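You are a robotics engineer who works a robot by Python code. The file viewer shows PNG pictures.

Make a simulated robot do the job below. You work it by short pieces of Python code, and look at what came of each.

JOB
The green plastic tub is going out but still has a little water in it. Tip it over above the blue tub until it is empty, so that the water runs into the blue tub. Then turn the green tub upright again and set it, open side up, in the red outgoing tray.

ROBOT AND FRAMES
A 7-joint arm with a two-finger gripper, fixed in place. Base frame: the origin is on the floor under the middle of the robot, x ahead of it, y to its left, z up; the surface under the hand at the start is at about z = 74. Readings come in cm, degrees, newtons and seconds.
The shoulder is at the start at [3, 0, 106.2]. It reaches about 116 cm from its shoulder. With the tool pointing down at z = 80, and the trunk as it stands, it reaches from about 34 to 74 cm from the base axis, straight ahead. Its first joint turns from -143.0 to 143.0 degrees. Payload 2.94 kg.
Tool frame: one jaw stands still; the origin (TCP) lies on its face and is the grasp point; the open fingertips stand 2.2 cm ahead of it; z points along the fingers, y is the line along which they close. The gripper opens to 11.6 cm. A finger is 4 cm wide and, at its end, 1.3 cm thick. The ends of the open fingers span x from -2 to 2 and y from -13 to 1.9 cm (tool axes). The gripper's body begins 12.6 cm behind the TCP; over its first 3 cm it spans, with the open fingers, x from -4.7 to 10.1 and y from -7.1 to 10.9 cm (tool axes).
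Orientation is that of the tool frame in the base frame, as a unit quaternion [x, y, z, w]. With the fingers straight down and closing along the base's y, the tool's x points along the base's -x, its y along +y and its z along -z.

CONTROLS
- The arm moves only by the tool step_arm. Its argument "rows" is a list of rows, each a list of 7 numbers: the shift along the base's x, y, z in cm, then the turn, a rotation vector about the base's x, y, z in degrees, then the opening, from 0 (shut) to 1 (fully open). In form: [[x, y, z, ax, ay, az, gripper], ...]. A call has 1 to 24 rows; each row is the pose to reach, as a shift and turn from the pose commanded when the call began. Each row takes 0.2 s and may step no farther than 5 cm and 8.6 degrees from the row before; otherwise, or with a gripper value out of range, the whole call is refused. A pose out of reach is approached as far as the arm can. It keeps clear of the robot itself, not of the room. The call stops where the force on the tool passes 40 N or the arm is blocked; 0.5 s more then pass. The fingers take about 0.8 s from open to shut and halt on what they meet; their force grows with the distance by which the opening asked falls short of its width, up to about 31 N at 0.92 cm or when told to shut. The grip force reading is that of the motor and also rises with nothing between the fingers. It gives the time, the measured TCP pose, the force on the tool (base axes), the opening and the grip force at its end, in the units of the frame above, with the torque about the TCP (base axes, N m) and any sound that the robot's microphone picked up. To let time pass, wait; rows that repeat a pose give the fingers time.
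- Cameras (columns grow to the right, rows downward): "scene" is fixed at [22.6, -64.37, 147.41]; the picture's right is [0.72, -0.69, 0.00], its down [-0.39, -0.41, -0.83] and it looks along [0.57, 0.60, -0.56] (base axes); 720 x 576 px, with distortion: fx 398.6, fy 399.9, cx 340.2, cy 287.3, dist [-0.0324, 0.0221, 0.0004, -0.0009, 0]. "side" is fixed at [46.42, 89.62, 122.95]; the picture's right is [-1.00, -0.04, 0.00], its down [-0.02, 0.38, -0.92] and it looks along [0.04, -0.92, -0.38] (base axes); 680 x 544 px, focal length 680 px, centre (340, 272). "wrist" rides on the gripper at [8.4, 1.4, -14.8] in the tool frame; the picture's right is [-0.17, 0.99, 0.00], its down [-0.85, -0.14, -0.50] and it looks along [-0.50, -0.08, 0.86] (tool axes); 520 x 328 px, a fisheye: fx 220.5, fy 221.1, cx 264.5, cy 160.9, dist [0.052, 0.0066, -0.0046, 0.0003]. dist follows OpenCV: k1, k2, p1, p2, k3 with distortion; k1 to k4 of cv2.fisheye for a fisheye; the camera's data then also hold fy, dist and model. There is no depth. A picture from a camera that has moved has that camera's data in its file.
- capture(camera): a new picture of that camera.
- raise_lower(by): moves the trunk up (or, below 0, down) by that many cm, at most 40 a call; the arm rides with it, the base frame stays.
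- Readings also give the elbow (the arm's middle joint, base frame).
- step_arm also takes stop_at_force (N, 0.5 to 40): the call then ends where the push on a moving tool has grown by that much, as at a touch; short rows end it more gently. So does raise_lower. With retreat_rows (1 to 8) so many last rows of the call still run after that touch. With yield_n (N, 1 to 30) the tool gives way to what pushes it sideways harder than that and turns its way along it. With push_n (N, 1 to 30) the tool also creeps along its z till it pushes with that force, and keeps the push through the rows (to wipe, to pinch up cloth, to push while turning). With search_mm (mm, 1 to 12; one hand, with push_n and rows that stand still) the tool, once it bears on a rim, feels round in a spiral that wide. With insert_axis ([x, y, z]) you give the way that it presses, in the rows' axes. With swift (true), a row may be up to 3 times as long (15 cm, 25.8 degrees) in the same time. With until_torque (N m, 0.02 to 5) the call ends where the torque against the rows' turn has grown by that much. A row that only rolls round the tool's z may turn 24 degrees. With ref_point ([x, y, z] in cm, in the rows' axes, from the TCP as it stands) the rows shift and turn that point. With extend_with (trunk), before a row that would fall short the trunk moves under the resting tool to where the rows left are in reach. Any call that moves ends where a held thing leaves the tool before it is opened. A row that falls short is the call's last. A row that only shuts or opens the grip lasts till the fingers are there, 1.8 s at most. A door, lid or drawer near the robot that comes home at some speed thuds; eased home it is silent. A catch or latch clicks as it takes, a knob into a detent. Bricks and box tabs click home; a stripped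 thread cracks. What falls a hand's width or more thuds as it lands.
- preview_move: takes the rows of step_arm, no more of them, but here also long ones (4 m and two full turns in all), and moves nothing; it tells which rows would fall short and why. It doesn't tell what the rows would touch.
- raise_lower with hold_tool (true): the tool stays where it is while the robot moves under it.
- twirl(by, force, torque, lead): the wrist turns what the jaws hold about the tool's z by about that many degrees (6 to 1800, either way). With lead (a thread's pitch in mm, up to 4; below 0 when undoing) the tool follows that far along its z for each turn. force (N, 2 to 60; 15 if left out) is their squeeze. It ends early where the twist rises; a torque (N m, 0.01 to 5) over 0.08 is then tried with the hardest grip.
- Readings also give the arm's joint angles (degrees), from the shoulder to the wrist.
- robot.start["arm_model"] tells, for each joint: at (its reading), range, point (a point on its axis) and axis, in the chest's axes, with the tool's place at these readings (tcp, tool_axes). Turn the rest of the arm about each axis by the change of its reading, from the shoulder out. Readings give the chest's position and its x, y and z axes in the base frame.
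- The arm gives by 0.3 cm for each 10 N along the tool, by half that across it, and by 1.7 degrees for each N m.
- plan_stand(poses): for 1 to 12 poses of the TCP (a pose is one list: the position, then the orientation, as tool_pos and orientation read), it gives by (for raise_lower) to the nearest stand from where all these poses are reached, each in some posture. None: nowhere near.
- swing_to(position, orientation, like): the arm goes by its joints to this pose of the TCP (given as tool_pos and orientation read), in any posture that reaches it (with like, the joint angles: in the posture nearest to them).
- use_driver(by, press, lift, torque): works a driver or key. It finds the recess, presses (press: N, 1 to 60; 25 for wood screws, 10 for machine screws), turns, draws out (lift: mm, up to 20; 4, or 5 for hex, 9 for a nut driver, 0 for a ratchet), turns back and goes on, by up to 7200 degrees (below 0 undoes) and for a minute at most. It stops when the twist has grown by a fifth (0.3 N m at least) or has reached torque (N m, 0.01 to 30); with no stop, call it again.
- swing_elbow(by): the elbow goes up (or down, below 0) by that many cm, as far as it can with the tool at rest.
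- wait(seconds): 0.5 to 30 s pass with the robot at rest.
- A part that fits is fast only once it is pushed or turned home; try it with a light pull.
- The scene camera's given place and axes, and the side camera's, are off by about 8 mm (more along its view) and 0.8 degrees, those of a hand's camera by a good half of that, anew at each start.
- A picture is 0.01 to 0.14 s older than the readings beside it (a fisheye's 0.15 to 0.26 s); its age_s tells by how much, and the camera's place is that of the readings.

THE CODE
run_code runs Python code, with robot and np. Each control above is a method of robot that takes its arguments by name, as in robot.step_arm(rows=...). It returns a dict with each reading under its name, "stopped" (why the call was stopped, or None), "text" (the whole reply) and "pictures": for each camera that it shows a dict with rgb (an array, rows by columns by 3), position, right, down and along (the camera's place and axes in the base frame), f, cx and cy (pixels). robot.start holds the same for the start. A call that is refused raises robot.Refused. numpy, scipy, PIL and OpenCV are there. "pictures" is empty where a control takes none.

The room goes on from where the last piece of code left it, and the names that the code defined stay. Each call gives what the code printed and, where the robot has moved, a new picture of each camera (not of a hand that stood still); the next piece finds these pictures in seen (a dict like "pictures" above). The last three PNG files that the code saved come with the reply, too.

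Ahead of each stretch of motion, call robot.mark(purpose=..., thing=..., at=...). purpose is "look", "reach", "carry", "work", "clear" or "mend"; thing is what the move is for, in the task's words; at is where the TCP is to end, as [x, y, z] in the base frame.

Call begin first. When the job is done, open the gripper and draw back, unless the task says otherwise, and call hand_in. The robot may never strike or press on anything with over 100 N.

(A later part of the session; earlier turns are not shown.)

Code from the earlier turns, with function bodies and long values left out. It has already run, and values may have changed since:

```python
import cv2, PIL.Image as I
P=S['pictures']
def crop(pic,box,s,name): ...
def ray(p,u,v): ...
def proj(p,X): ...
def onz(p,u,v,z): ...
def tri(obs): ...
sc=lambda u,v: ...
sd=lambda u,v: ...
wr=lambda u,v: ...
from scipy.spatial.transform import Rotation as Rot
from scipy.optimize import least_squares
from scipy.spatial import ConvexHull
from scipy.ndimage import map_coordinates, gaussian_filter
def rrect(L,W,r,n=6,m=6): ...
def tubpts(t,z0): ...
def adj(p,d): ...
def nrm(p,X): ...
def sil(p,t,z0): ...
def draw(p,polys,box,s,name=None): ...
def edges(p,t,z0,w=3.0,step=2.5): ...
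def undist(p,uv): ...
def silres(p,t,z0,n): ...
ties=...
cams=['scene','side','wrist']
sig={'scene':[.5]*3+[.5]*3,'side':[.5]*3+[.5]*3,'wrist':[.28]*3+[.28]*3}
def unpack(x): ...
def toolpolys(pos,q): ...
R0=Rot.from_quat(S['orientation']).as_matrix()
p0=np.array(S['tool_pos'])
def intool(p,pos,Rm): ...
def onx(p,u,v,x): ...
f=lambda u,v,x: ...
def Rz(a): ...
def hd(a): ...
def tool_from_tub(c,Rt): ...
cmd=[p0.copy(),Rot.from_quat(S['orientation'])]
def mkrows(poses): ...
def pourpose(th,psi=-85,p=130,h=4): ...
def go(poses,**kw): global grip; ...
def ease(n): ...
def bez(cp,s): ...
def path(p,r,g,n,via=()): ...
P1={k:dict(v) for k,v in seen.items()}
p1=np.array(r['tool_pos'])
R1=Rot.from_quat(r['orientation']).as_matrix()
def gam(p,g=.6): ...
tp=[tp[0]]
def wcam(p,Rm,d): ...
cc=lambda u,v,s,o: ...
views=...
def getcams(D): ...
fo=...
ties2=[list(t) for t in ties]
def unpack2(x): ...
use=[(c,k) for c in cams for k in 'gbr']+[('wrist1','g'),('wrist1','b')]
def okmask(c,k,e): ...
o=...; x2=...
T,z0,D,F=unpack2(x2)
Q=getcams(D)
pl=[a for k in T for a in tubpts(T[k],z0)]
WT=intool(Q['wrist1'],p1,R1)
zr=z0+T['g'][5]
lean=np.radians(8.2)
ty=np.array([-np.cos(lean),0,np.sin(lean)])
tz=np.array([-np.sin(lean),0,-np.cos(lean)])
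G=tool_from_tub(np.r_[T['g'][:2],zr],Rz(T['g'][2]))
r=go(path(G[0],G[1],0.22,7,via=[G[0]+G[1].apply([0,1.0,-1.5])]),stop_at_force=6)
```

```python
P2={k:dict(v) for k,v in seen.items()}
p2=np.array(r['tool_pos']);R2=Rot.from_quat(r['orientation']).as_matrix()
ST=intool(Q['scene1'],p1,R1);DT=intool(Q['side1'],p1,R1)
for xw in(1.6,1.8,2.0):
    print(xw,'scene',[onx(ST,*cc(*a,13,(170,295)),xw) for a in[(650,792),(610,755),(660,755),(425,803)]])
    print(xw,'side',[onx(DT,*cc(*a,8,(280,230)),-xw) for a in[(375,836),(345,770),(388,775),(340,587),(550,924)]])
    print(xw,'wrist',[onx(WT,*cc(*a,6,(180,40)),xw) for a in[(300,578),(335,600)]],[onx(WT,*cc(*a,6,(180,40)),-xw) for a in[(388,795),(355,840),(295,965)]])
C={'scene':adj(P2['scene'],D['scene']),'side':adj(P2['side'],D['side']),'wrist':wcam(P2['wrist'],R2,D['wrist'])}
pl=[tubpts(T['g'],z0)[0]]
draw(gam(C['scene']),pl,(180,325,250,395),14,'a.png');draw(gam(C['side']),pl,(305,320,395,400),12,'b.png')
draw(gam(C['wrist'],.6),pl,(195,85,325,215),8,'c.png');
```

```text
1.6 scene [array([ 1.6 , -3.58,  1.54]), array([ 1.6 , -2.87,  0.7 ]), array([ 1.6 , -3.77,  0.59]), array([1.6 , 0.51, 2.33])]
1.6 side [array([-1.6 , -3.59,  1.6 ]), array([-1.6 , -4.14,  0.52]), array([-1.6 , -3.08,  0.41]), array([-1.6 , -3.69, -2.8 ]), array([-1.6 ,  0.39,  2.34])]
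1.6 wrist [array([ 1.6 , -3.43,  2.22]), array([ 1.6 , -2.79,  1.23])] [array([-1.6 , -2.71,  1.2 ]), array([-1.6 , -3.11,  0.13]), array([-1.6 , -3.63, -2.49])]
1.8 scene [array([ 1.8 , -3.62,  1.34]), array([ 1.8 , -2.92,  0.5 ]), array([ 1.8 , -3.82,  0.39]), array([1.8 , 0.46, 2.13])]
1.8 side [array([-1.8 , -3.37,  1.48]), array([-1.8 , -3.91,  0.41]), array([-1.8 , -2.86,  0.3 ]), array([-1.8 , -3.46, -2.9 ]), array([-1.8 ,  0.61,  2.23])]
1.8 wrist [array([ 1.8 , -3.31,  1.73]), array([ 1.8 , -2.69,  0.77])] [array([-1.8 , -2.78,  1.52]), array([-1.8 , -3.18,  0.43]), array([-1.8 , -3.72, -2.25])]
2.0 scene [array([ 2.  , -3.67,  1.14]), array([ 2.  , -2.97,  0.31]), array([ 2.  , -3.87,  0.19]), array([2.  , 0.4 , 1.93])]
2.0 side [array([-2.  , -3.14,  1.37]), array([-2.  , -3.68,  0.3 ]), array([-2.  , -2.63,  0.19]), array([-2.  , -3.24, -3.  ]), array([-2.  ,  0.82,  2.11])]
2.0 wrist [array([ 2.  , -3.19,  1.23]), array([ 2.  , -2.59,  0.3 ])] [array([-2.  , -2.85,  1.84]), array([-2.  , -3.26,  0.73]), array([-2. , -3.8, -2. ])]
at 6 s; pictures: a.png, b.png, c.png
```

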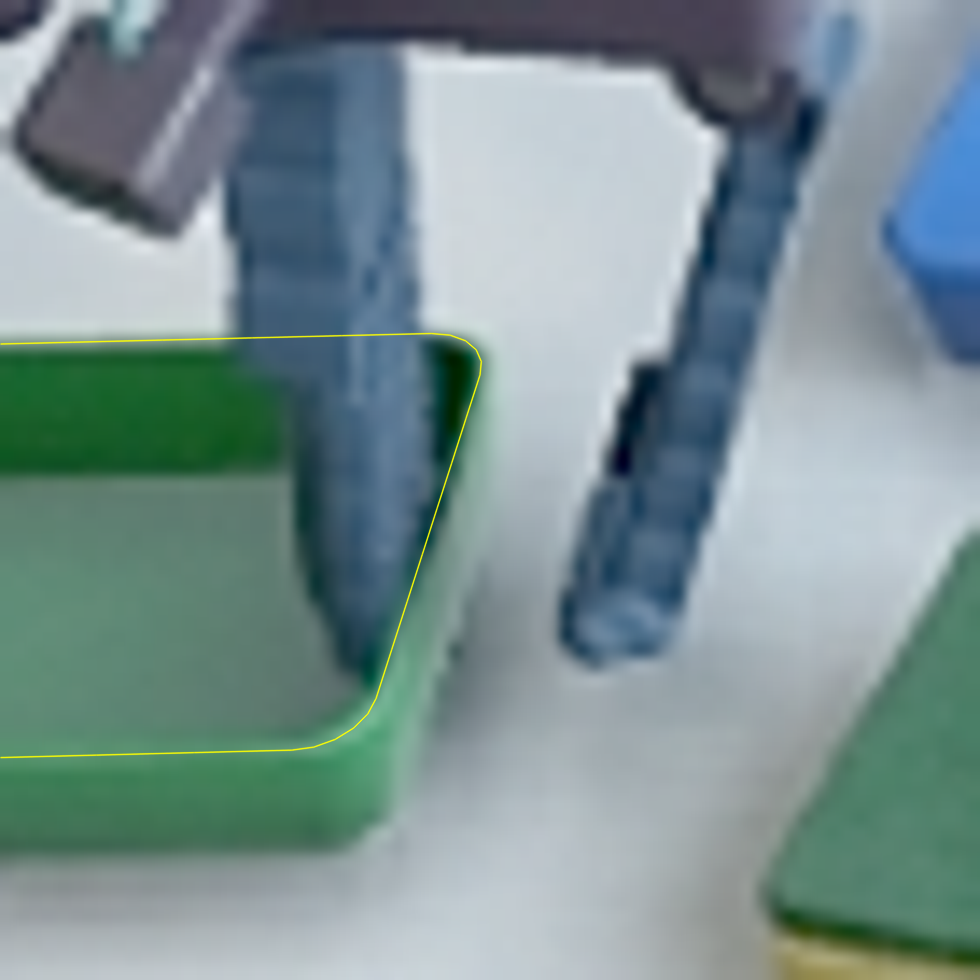

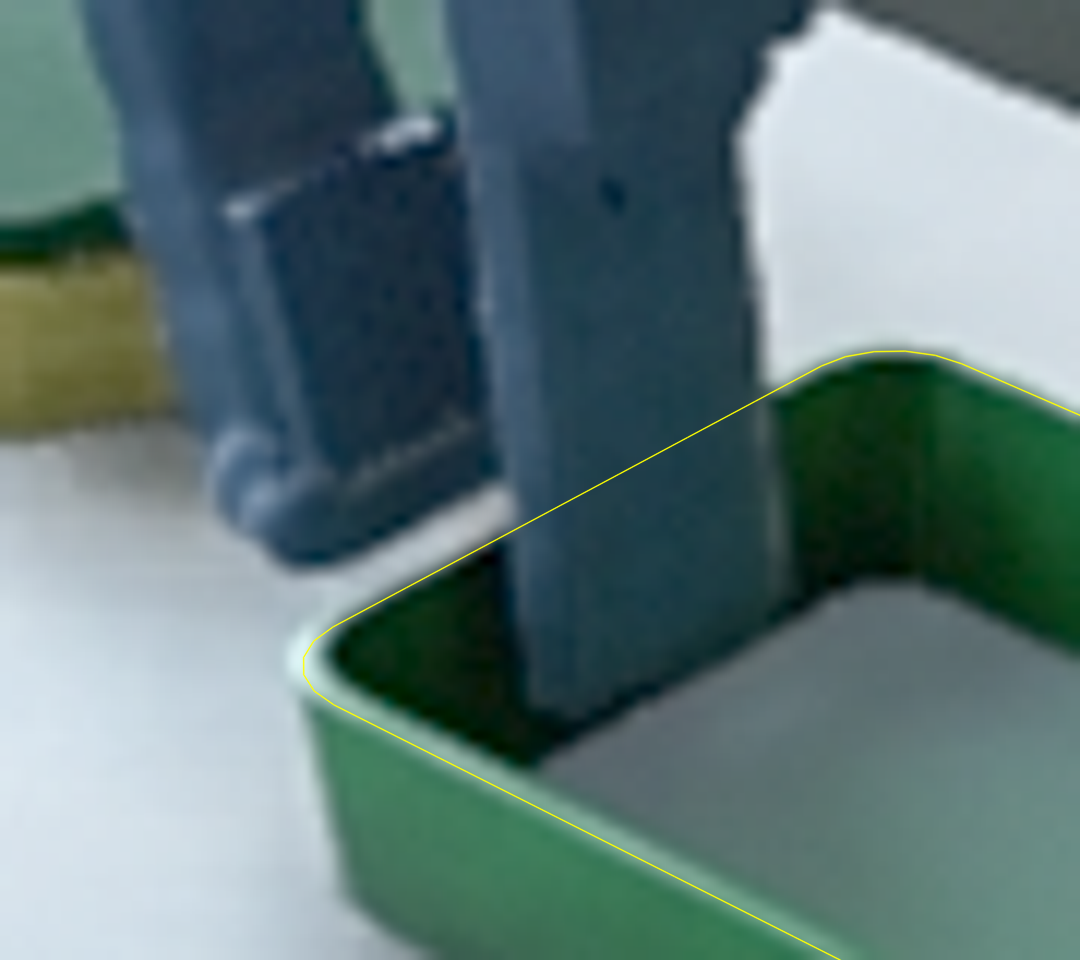

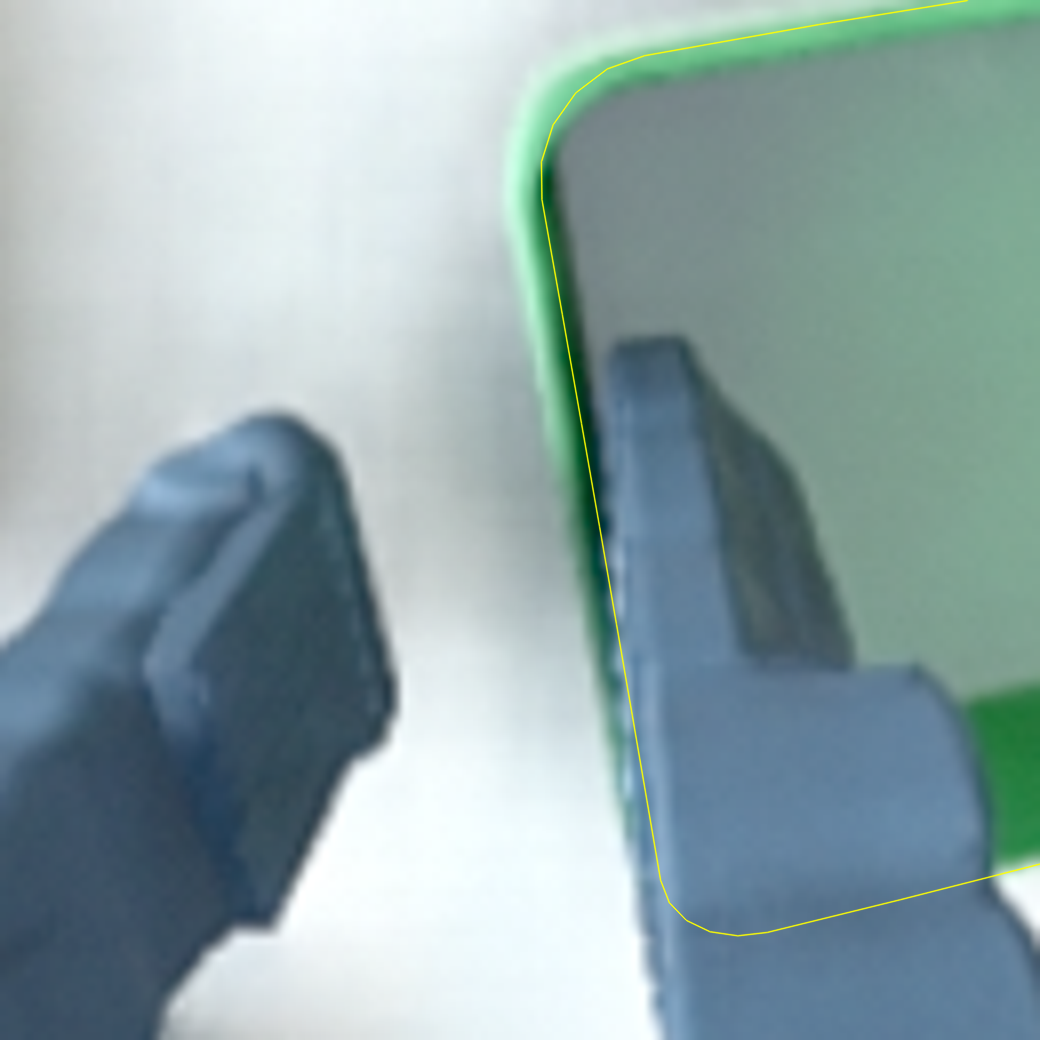

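```python
def shift(a,b,box):
    A=cv2.cvtColor(a,cv2.COLOR_RGB2GRAY).astype(np.float32)[box[1]:box[3],box[0]:box[2]];B=cv2.cvtColor(b,cv2.COLOR_RGB2GRAY).astype(np.float32)[box[1]:box[3],box[0]:box[2]]
    return cv2.findTransformECC(A,B,np.eye(2,3,dtype=np.float32),cv2.MOTION_TRANSLATION)[1][:,2]
print('tub shift px',shift(P['side']['rgb'],P2['side']['rgb'],(385,345,470,440)),'blue',shift(P['side']['rgb'],P2['side']['rgb'],(150,330,284,415)))
tg=cmd[0]+cmd[1].apply([0,0,0.8])
robot.mark(purpose='reach',thing='green plastic tub',at=list(map(float,tg)))
r=go(path(tg,cmd[1],0.15,3),stop_at_force=4)
if r['stopped'] is None:
    r=go([(tg,cmd[1],g) for g in(0.08,0.0)])
```

```text
tub shift px [-0.06 -0.12] blue [0.03 0.06]
clock: 7.4
tool_pos: [48.63, 9.65, 76.94]
orientation: [-0.409, 0.91, 0.067, -0.03]
contact_force: [-0.2, -0.4, -0.1]
wrist_torque: [-0.05, -0.03, -0.03]
width: 1.87
gripper_force: 0.0
joint angles: [-16.0, 20.5, 10.6, 24.4, -10.7, 8.7, -40.8]
elbow: [45.41, 3.5, 128.54]
joints allow a turn about the tool's z of: [240.0, -140.0]
trunk travel left (down, up): [-24.0, 25.0]
chest position: [0.32, 0.06, 114.48]
chest axes: [[1.0, 0.0, -0.002], [0.0, 1.0, -0.0003], [0.002, 0.0003, 1.0]]
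err [ 0.16 -0.    0.2 ] [ 0.15  0.15 -0.04]
clock: 8.7
tool_pos: [48.58, 9.7, 77.07]
orientation: [-0.408, 0.91, 0.061, -0.03]
contact_force: [0.2, -0.2, -0.5]
mean force: [-0.04, -0.18, -0.14]
wrist_torque: [-0.05, -0.03, 0.0]
width: 0.34
gripper_force: 27.7
joint angles: [-15.7, 20.4, 10.0, 24.6, -10.7, 8.4, -40.0]
elbow: [45.18, 3.87, 128.65]
joints allow a turn about the tool's z of: [240.0, -140.0]
trunk travel left (down, up): [-24.0, 25.0]
chest position: [0.32, 0.06, 114.48]
chest axes: [[1.0, 0.0, -0.002], [0.0, 1.0, -0.0003], [0.002, 0.0003, 1.0]]
err [0.11 0.05 0.33] [-0.48 -0.12 -0.13]
at 9 s; pictures: scene, wrist, side
```

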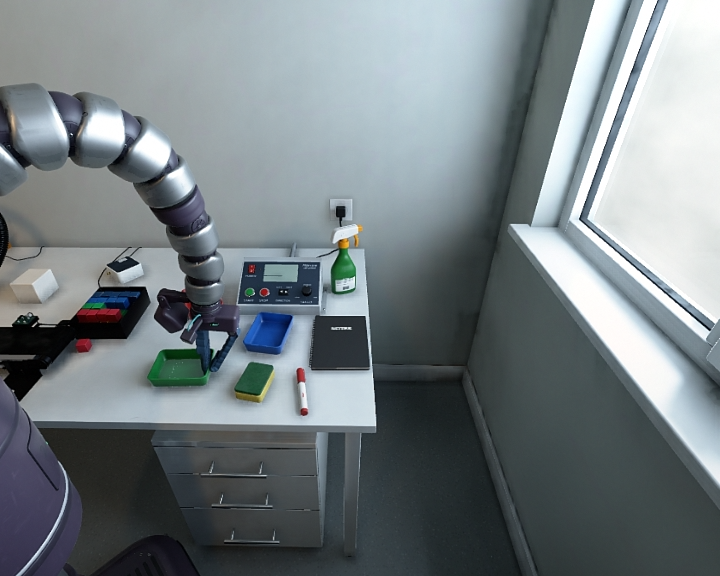

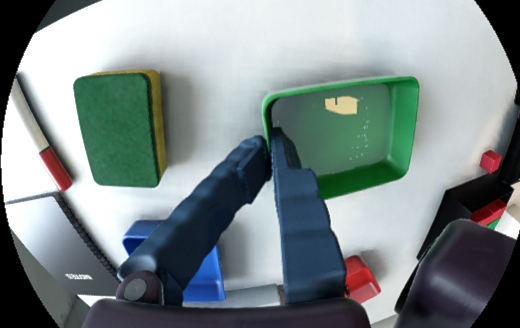

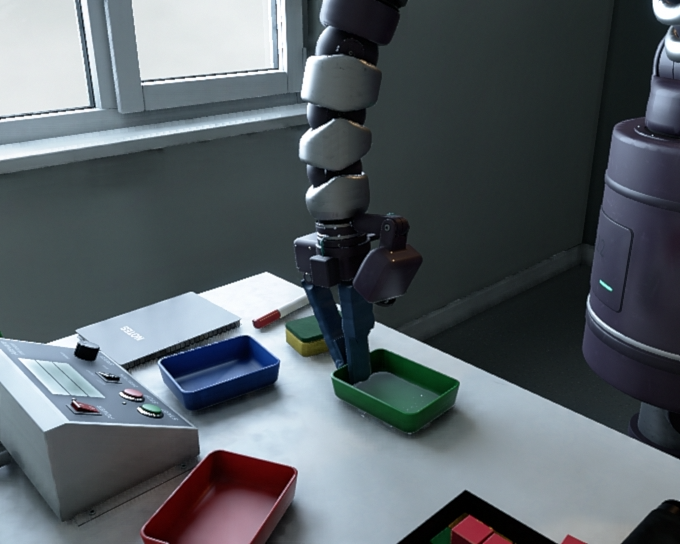

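```python
def snap(r):
    Pn={k:dict(v) for k,v in seen.items()};p=np.array(r['tool_pos']);Rm=Rot.from_quat(r['orientation']).as_matrix()
    return {'scene':adj(Pn['scene'],D['scene']),'side':adj(Pn['side'],D['side']),'wrist':wcam(Pn['wrist'],Rm,D['wrist']),'p':p,'R':Rm,'raw':Pn}
C3=C=snap(r)
draw(gam(C['scene']),pl,(140,325,250,395),12,'a.png');draw(gam(C['side']),pl,(305,320,470,440),9,'b.png')
draw(gam(C['wrist'],.7),[],(205,65,435,215),7,'c.png');
```

```text
at 9 s; pictures: a.png, b.png, c.png
```

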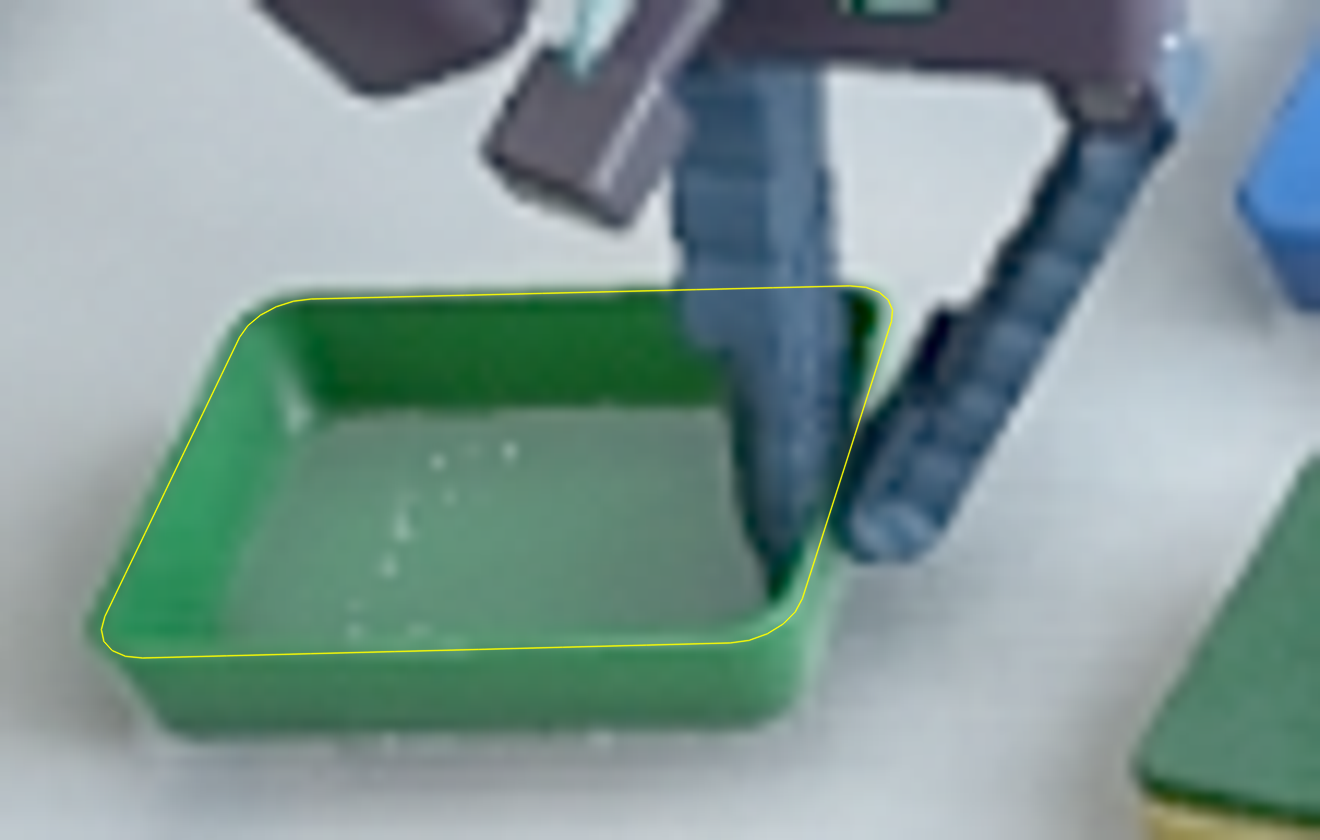

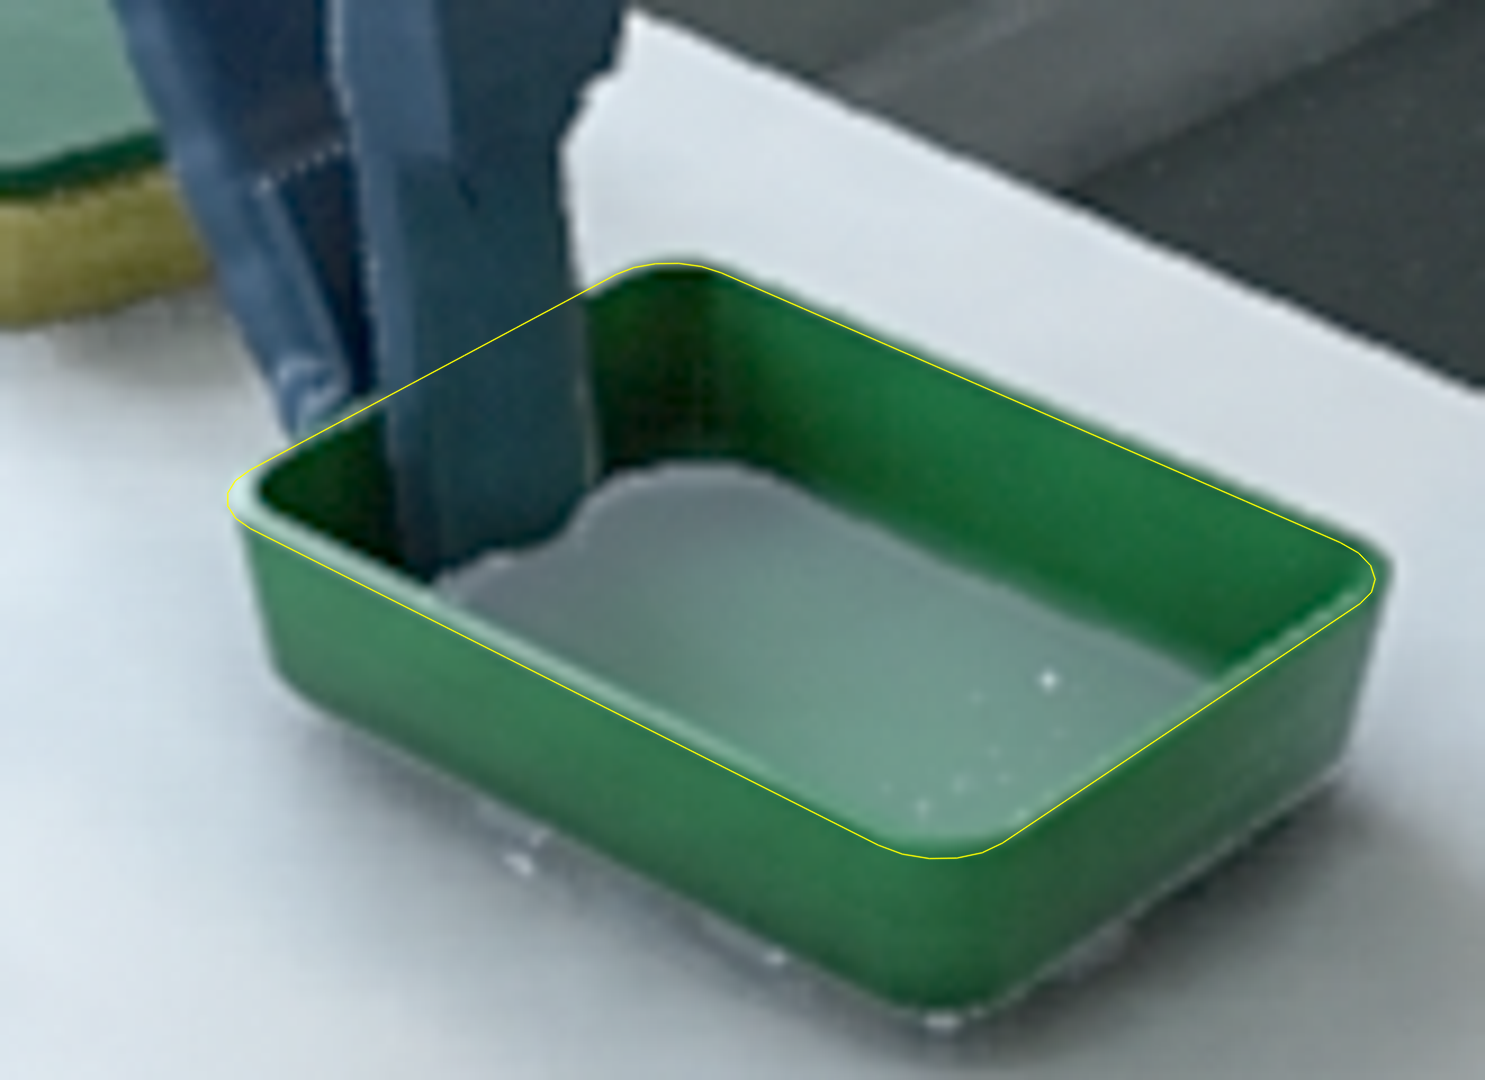

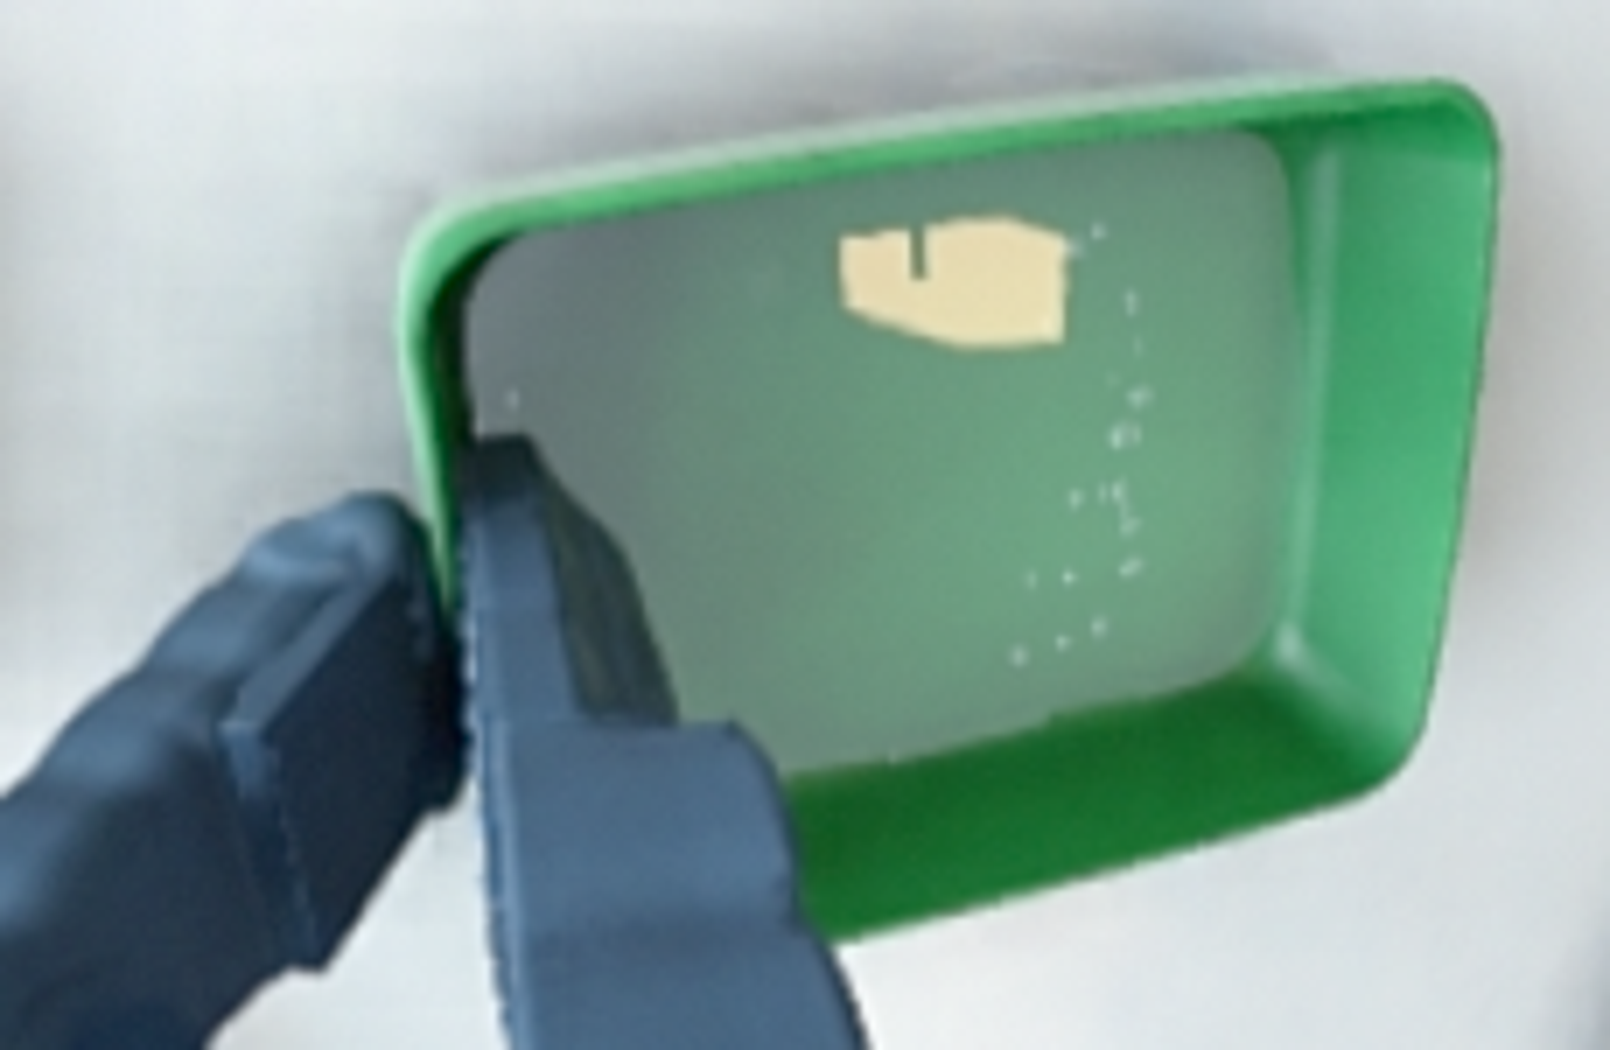

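```python
tg=cmd[0]+[0,0,1.8]
robot.mark(purpose='carry',thing='green plastic tub',at=list(map(float,tg)))
r=go(path(tg,cmd[1],0,5))
```

```text
clock: 10.3
tool_pos: [48.29, 9.55, 78.64]
orientation: [-0.409, 0.91, 0.065, -0.03]
contact_force: [-0.1, -0.4, -1.4]
wrist_torque: [-0.01, -0.1, 0.0]
width: 0.26
gripper_force: 27.7
joint angles: [-15.2, 19.6, 10.0, 24.9, -11.0, 8.9, -39.7]
elbow: [45.01, 3.09, 130.09]
joints allow a turn about the tool's z of: [240.0, -140.0]
trunk travel left (down, up): [-24.0, 25.0]
chest position: [0.32, 0.05, 114.48]
chest axes: [[1.0, 0.0, -0.002], [0.0, 1.0, -0.0003], [0.002, 0.0003, 1.0]]
err [-0.18 -0.1   0.1 ] [-0.06  0.06 -0.03]
at 11 s; pictures: scene, wrist, side
```

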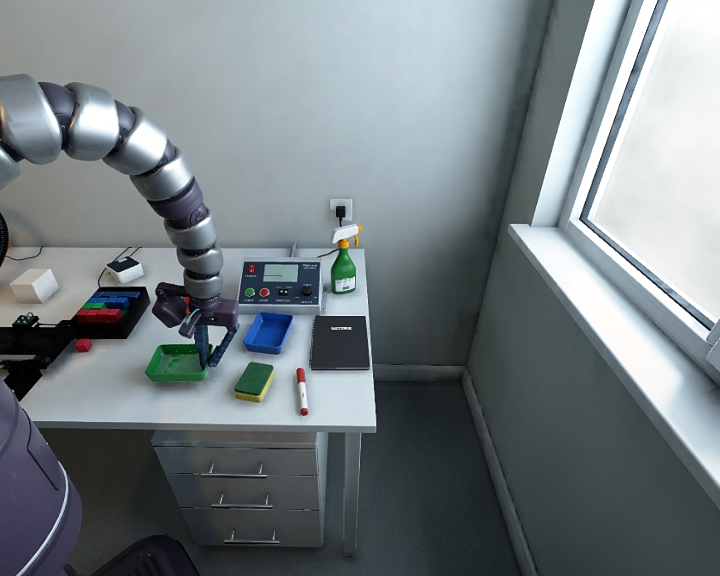

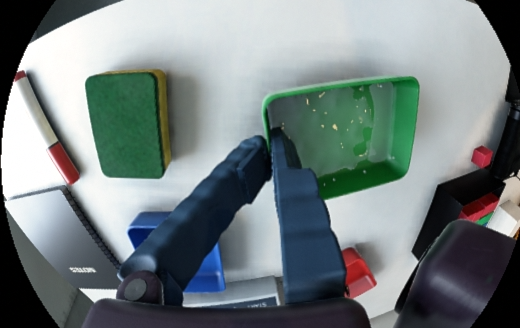

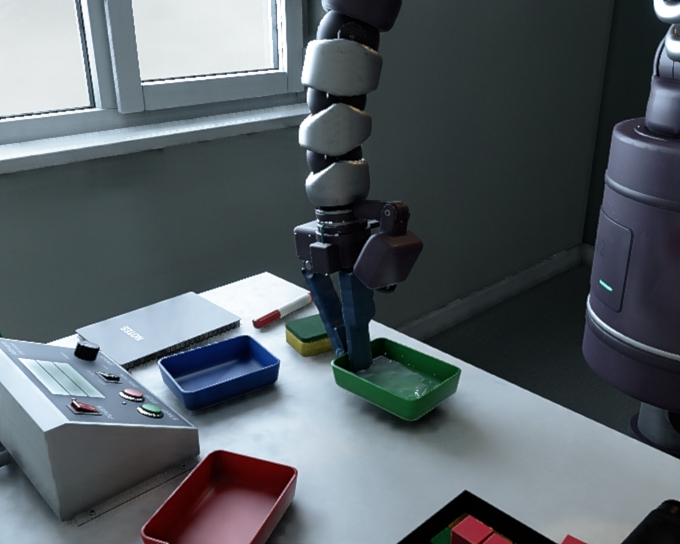

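```python
C4=C=snap(r)
print(shift(C3['wrist']['rgb'],C4['wrist']['rgb'],(395,70,430,185)))
draw(gam(C['scene']),[],(140,325,250,395),12,'a.png');draw(gam(C['side']),[],(305,320,470,440),9,'b.png')
draw(gam(C['wrist'],.7),[],(205,65,435,215),7,'c.png');
```

```text
[-0.35  0.18]
at 11 s; pictures: a.png, b.png, c.png
```

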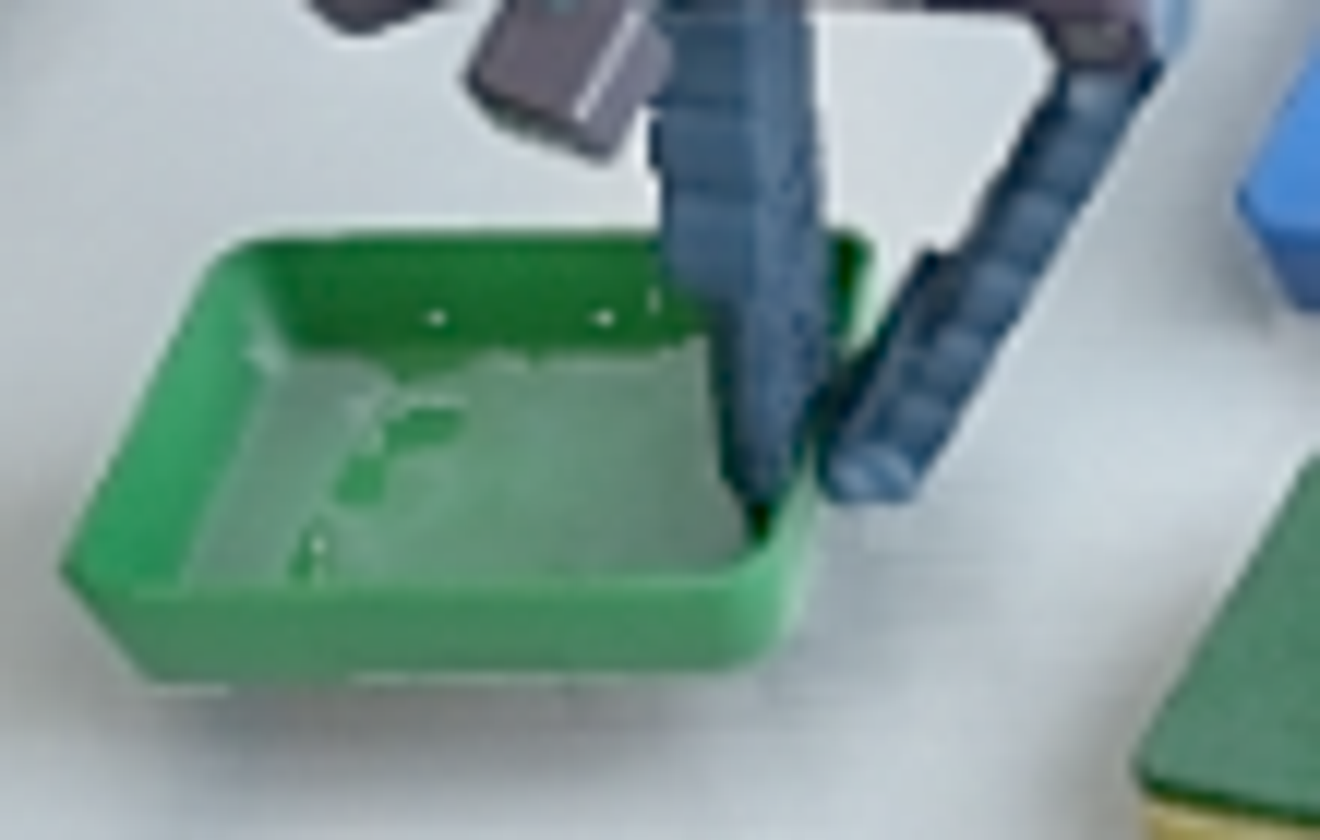

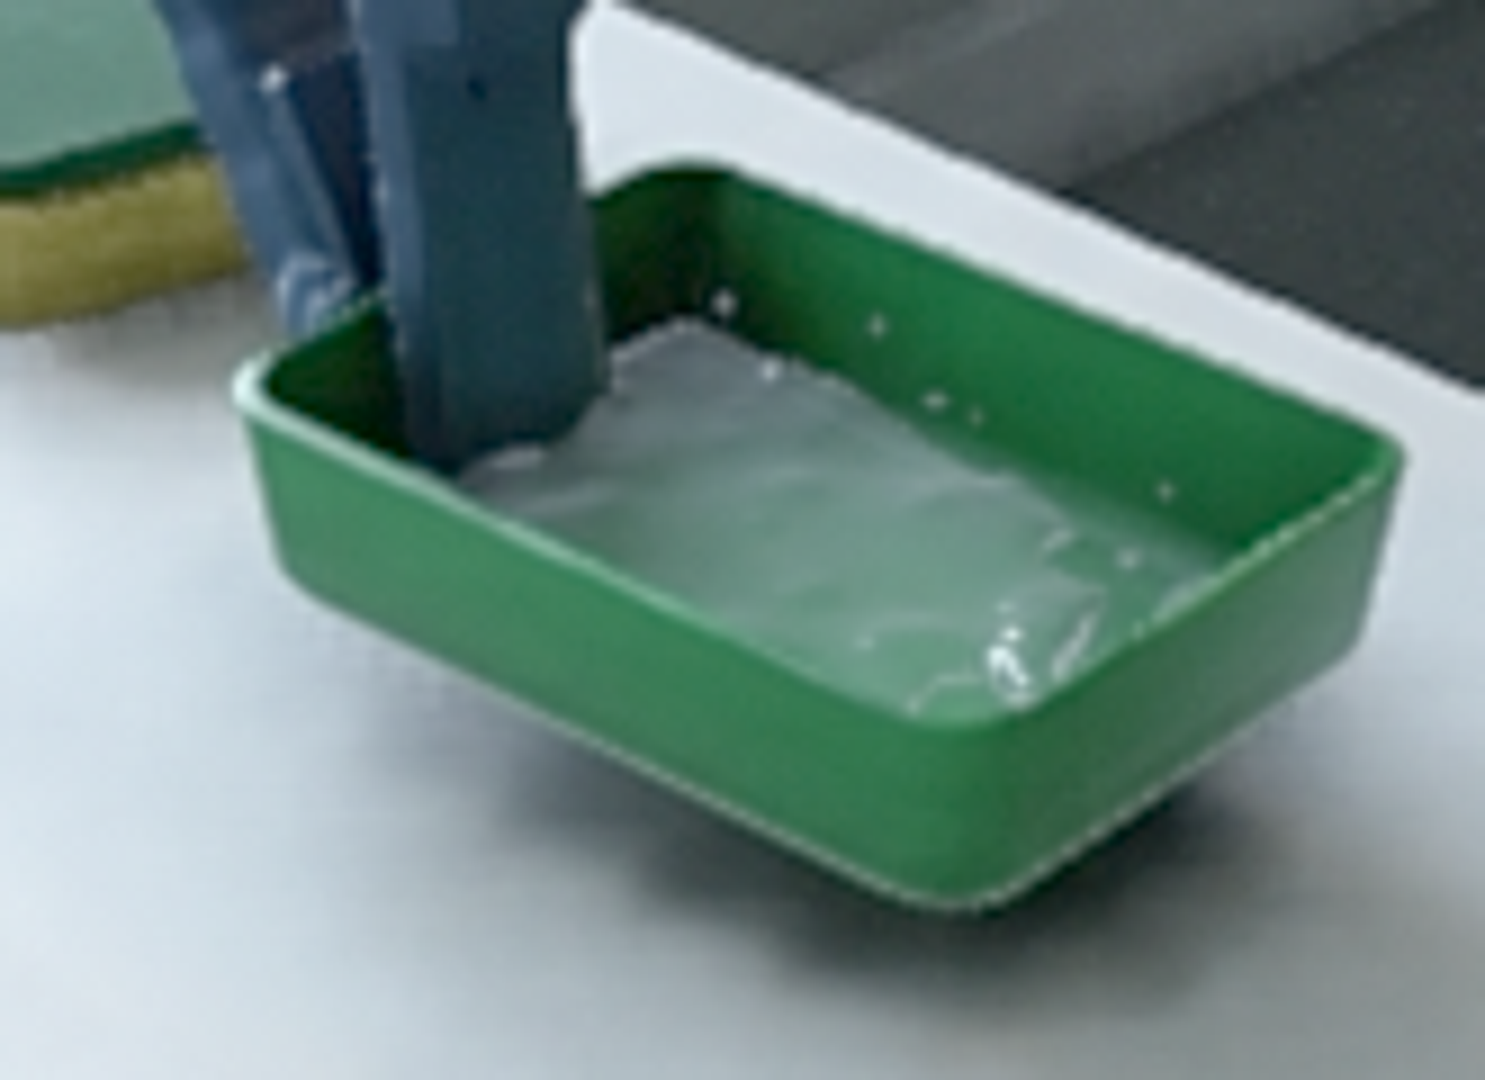

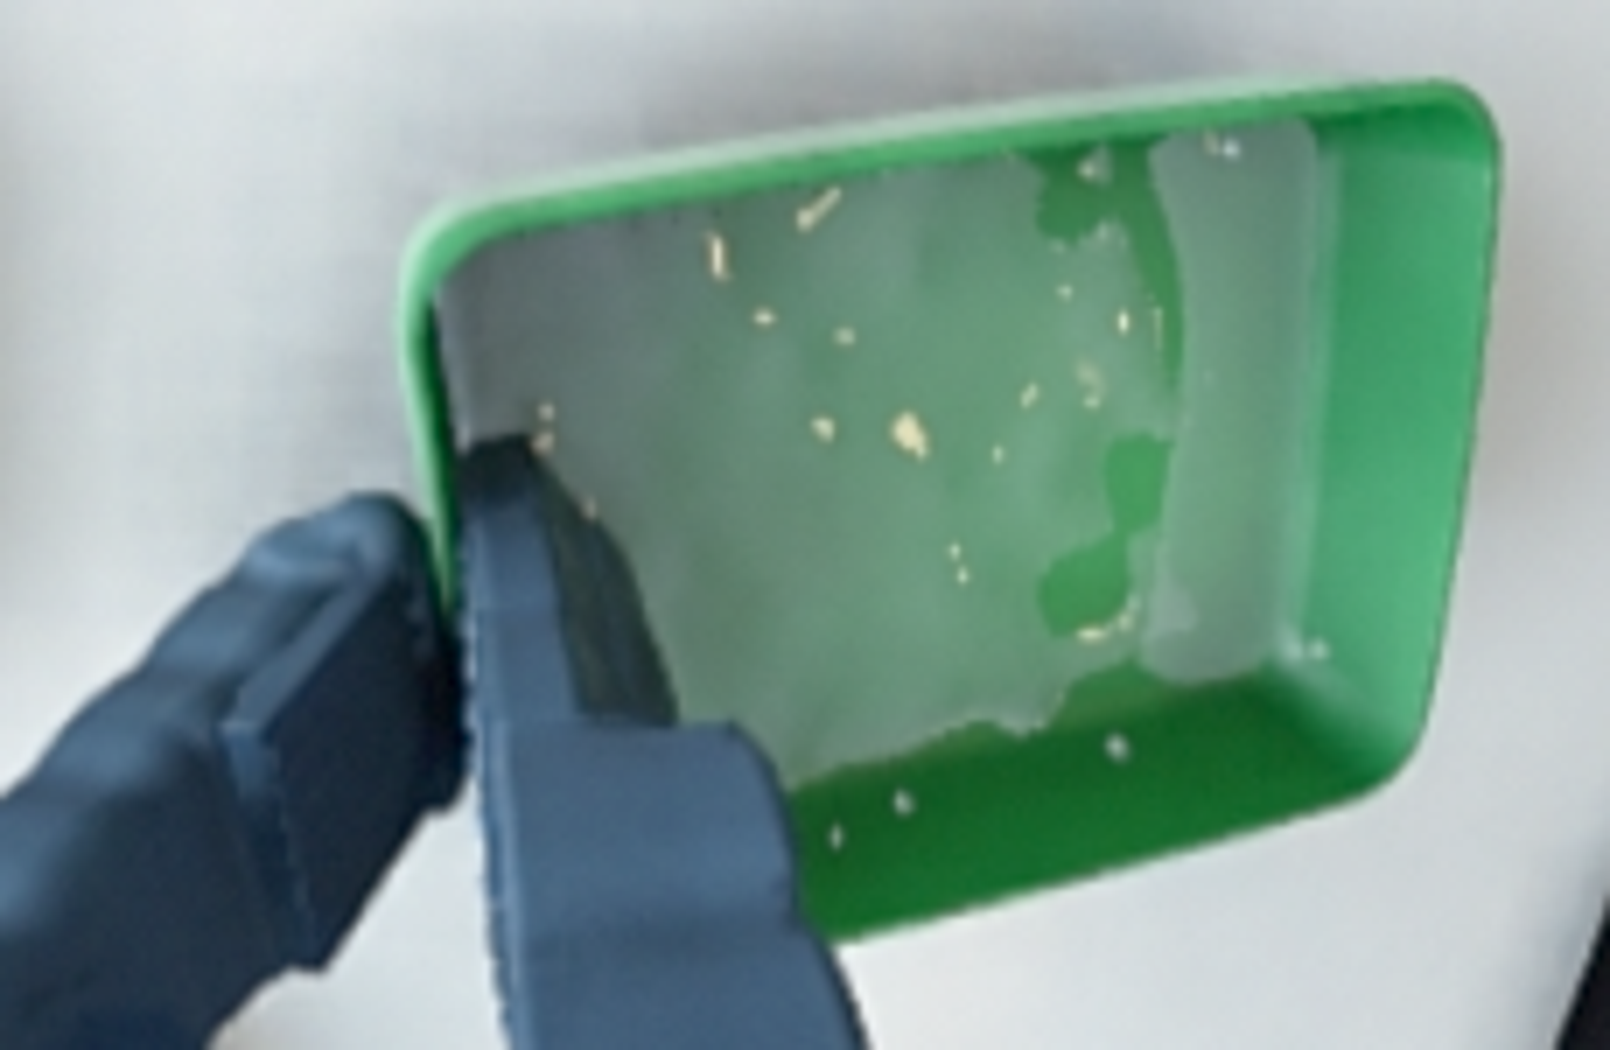

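```python
shape=list(T['g'][3:])
def model(c,Rt,sh=None):
    sh=shape if sh is None else sh
    a,b=tubpts([0,0,0,*sh],-sh[2]);return Rt.apply(a)+c,Rt.apply(b)+c
def edges6(p,X,w=2.5,step=2.5,chan=None):
    X=X[ConvexHull(nrm(p,X)).vertices];out=[];im=p['rgb'].astype(float);Hh,Ww=im.shape[:2];cen=proj(p,X.mean(0))[0]
    for a,b in zip(X,np.roll(X,-1,0)):
        ua,ub=proj(p,[a,b]);n=max(1,int(np.linalg.norm(ub-ua)/step))
        for f in (np.arange(n)+.5)/n:
            u0,u1=proj(p,[a+(b-a)*f,a+(b-a)*(f+.01)]);d=(u1-u0)/np.linalg.norm(u1-u0);nn=np.array([d[1],-d[0]])
            if nn@(u0-cen)<0:nn=-nn
            s=np.arange(-w-1,w+1.01,.1);pp=u0+s[:,None]*nn
            if pp.min()<0 or pp[:,0].max()>Ww-1 or pp[:,1].max()>Hh-1:continue
            pr=np.stack([map_coordinates(im[...,c],[pp[:,1],pp[:,0]],order=1) for c in range(3)],1)
            if chan is not None and (np.argmax(pr[0])!=chan or pr[-1].min()<55):continue
            g=np.linalg.norm(gaussian_filter(pr,(5,0),order=(1,0),mode='nearest'),axis=1)
            pk=[i for i in range(10,len(s)-10) if g[i]>=g[i-1] and g[i]>g[i+1] and g[i]>max(1.2,.3*g.max())]
            if pk: out.append(pp[pk[-1]] if p.get('model')=='fisheye' else pp[max(pk,key=lambda i:g[i])])
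    return np.array(out)
def sres(p,X,n):
    h=ConvexHull(nrm(p,X)).equations;r=(n@h[:,:2].T+h[:,2]).max(1)*p['f']
    return r/(1+(n**2).sum(1))**.75 if p.get('model')=='fisheye' else r
def fit6(C,c,Rt,use=cams):
    for w_ in(4,3,2.5):
        E={k:undist(C[k],edges6(C[k],np.vstack(model(c,Rt)),w_,chan=1)) for k in use}
        o=least_squares(lambda x:np.concatenate([sres(C[k],np.vstack(model(c+x[:3],Rot.from_rotvec(np.radians(x[3:]))*Rt)),E[k])/.5 for k in use]),np.zeros(6),loss='soft_l1')
        c=c+o.x[:3];Rt=Rot.from_rotvec(np.radians(o.x[3:]))*Rt
    print('fit',c,Rt.as_euler('ZYX',degrees=True),{k:len(E[k]) for k in E},o.cost)
    return c,Rt
c4,R4=fit6(C4,np.r_[T['g'][:2],zr+1.6]+[-.4,0,0],Rz(T['g'][2]))
pg=R4.inv().apply(C4['p']-c4);Rg=R4.inv()*Rot.from_matrix(C4['R']);print(pg,Rg.apply([0,0,1]))
draw(C4['wrist'],model(c4,R4),(205,65,435,215),6,'c.png');draw(C4['side'],model(c4,R4),(305,320,470,440),7,'b.png')
print('housing',[onx(ST,u,v,0) for u,v in[(149,292),(153,268),(168,313)]])
hand=np.array([[x_,y_,z_] for x_ in(-4.7,4.7) for y_ in(-7.1,13) for z_ in(-12.6,-23)]+[[10.5,y_,z_] for y_ in(-1,4) for z_ in(-12.6,-19)]+[[6*np.cos(a),6*np.sin(a),-32] for a in np.arange(0,6.3,.5)])
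def hlip(th):return np.interp(th,[0,30,70,105],[4.3,3.2,2.4,3.2])
for th in(0,15,30,45,60,75,90,105):
    p_,r_=pourpose(th,h=hlip(th));Rt=r_*Rg.inv();X=np.vstack(model(p_-Rt.apply(pg),Rt));Hh=r_.apply(hand)+p_
    print(th,p_,'tub low',X[X[:,2].argmin()],'hand low',Hh[Hh[:,2].argmin()])
```

```text
fit [43.37 13.89 79.02] [-41.83   0.44   0.14] {'scene': 68, 'side': 83, 'wrist': 133} 131.68091987409767
[ 6.56  0.05 -0.33] [-0.14 -0.   -0.99]
housing [array([  0.  ,  11.58, -13.95]), array([  0.  ,  10.06, -20.28]), array([ 0.  ,  8.02, -8.61])]
0 [73.63 -3.42 81.16] tub low [77.36 -3.   78.57] hand low [ 79.16 -11.68  92.67]
15 [73.39 -3.13 84.14] tub low [68.62  8.44 78.26] hand low [60.77  0.56 94.74]
30 [72.57 -2.15 86.9 ] tub low [69.03  7.95 78.13] hand low [63.36 12.81 93.34]
45 [71.22 -0.54 89.47] tub low [69.37  7.55 78.41] hand low [61.32 15.23 91.19]
60 [69.45  1.57 91.4 ] tub low [69.59  7.28 78.8 ] hand low [59.66 17.21 88.28]
75 [67.36  4.06 92.75] tub low [69.7   7.16 79.47] hand low [58.5  18.6  85.01]
90 [65.11  6.75 93.64] tub low [67.75  9.39 80.09] hand low [57.9  19.31 81.81]
105 [62.84  9.45 93.6 ] tub low [67.74  9.4  80.43] hand low [50.73 26.66 76.95]
at 11 s; pictures: c.png, b.png
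```

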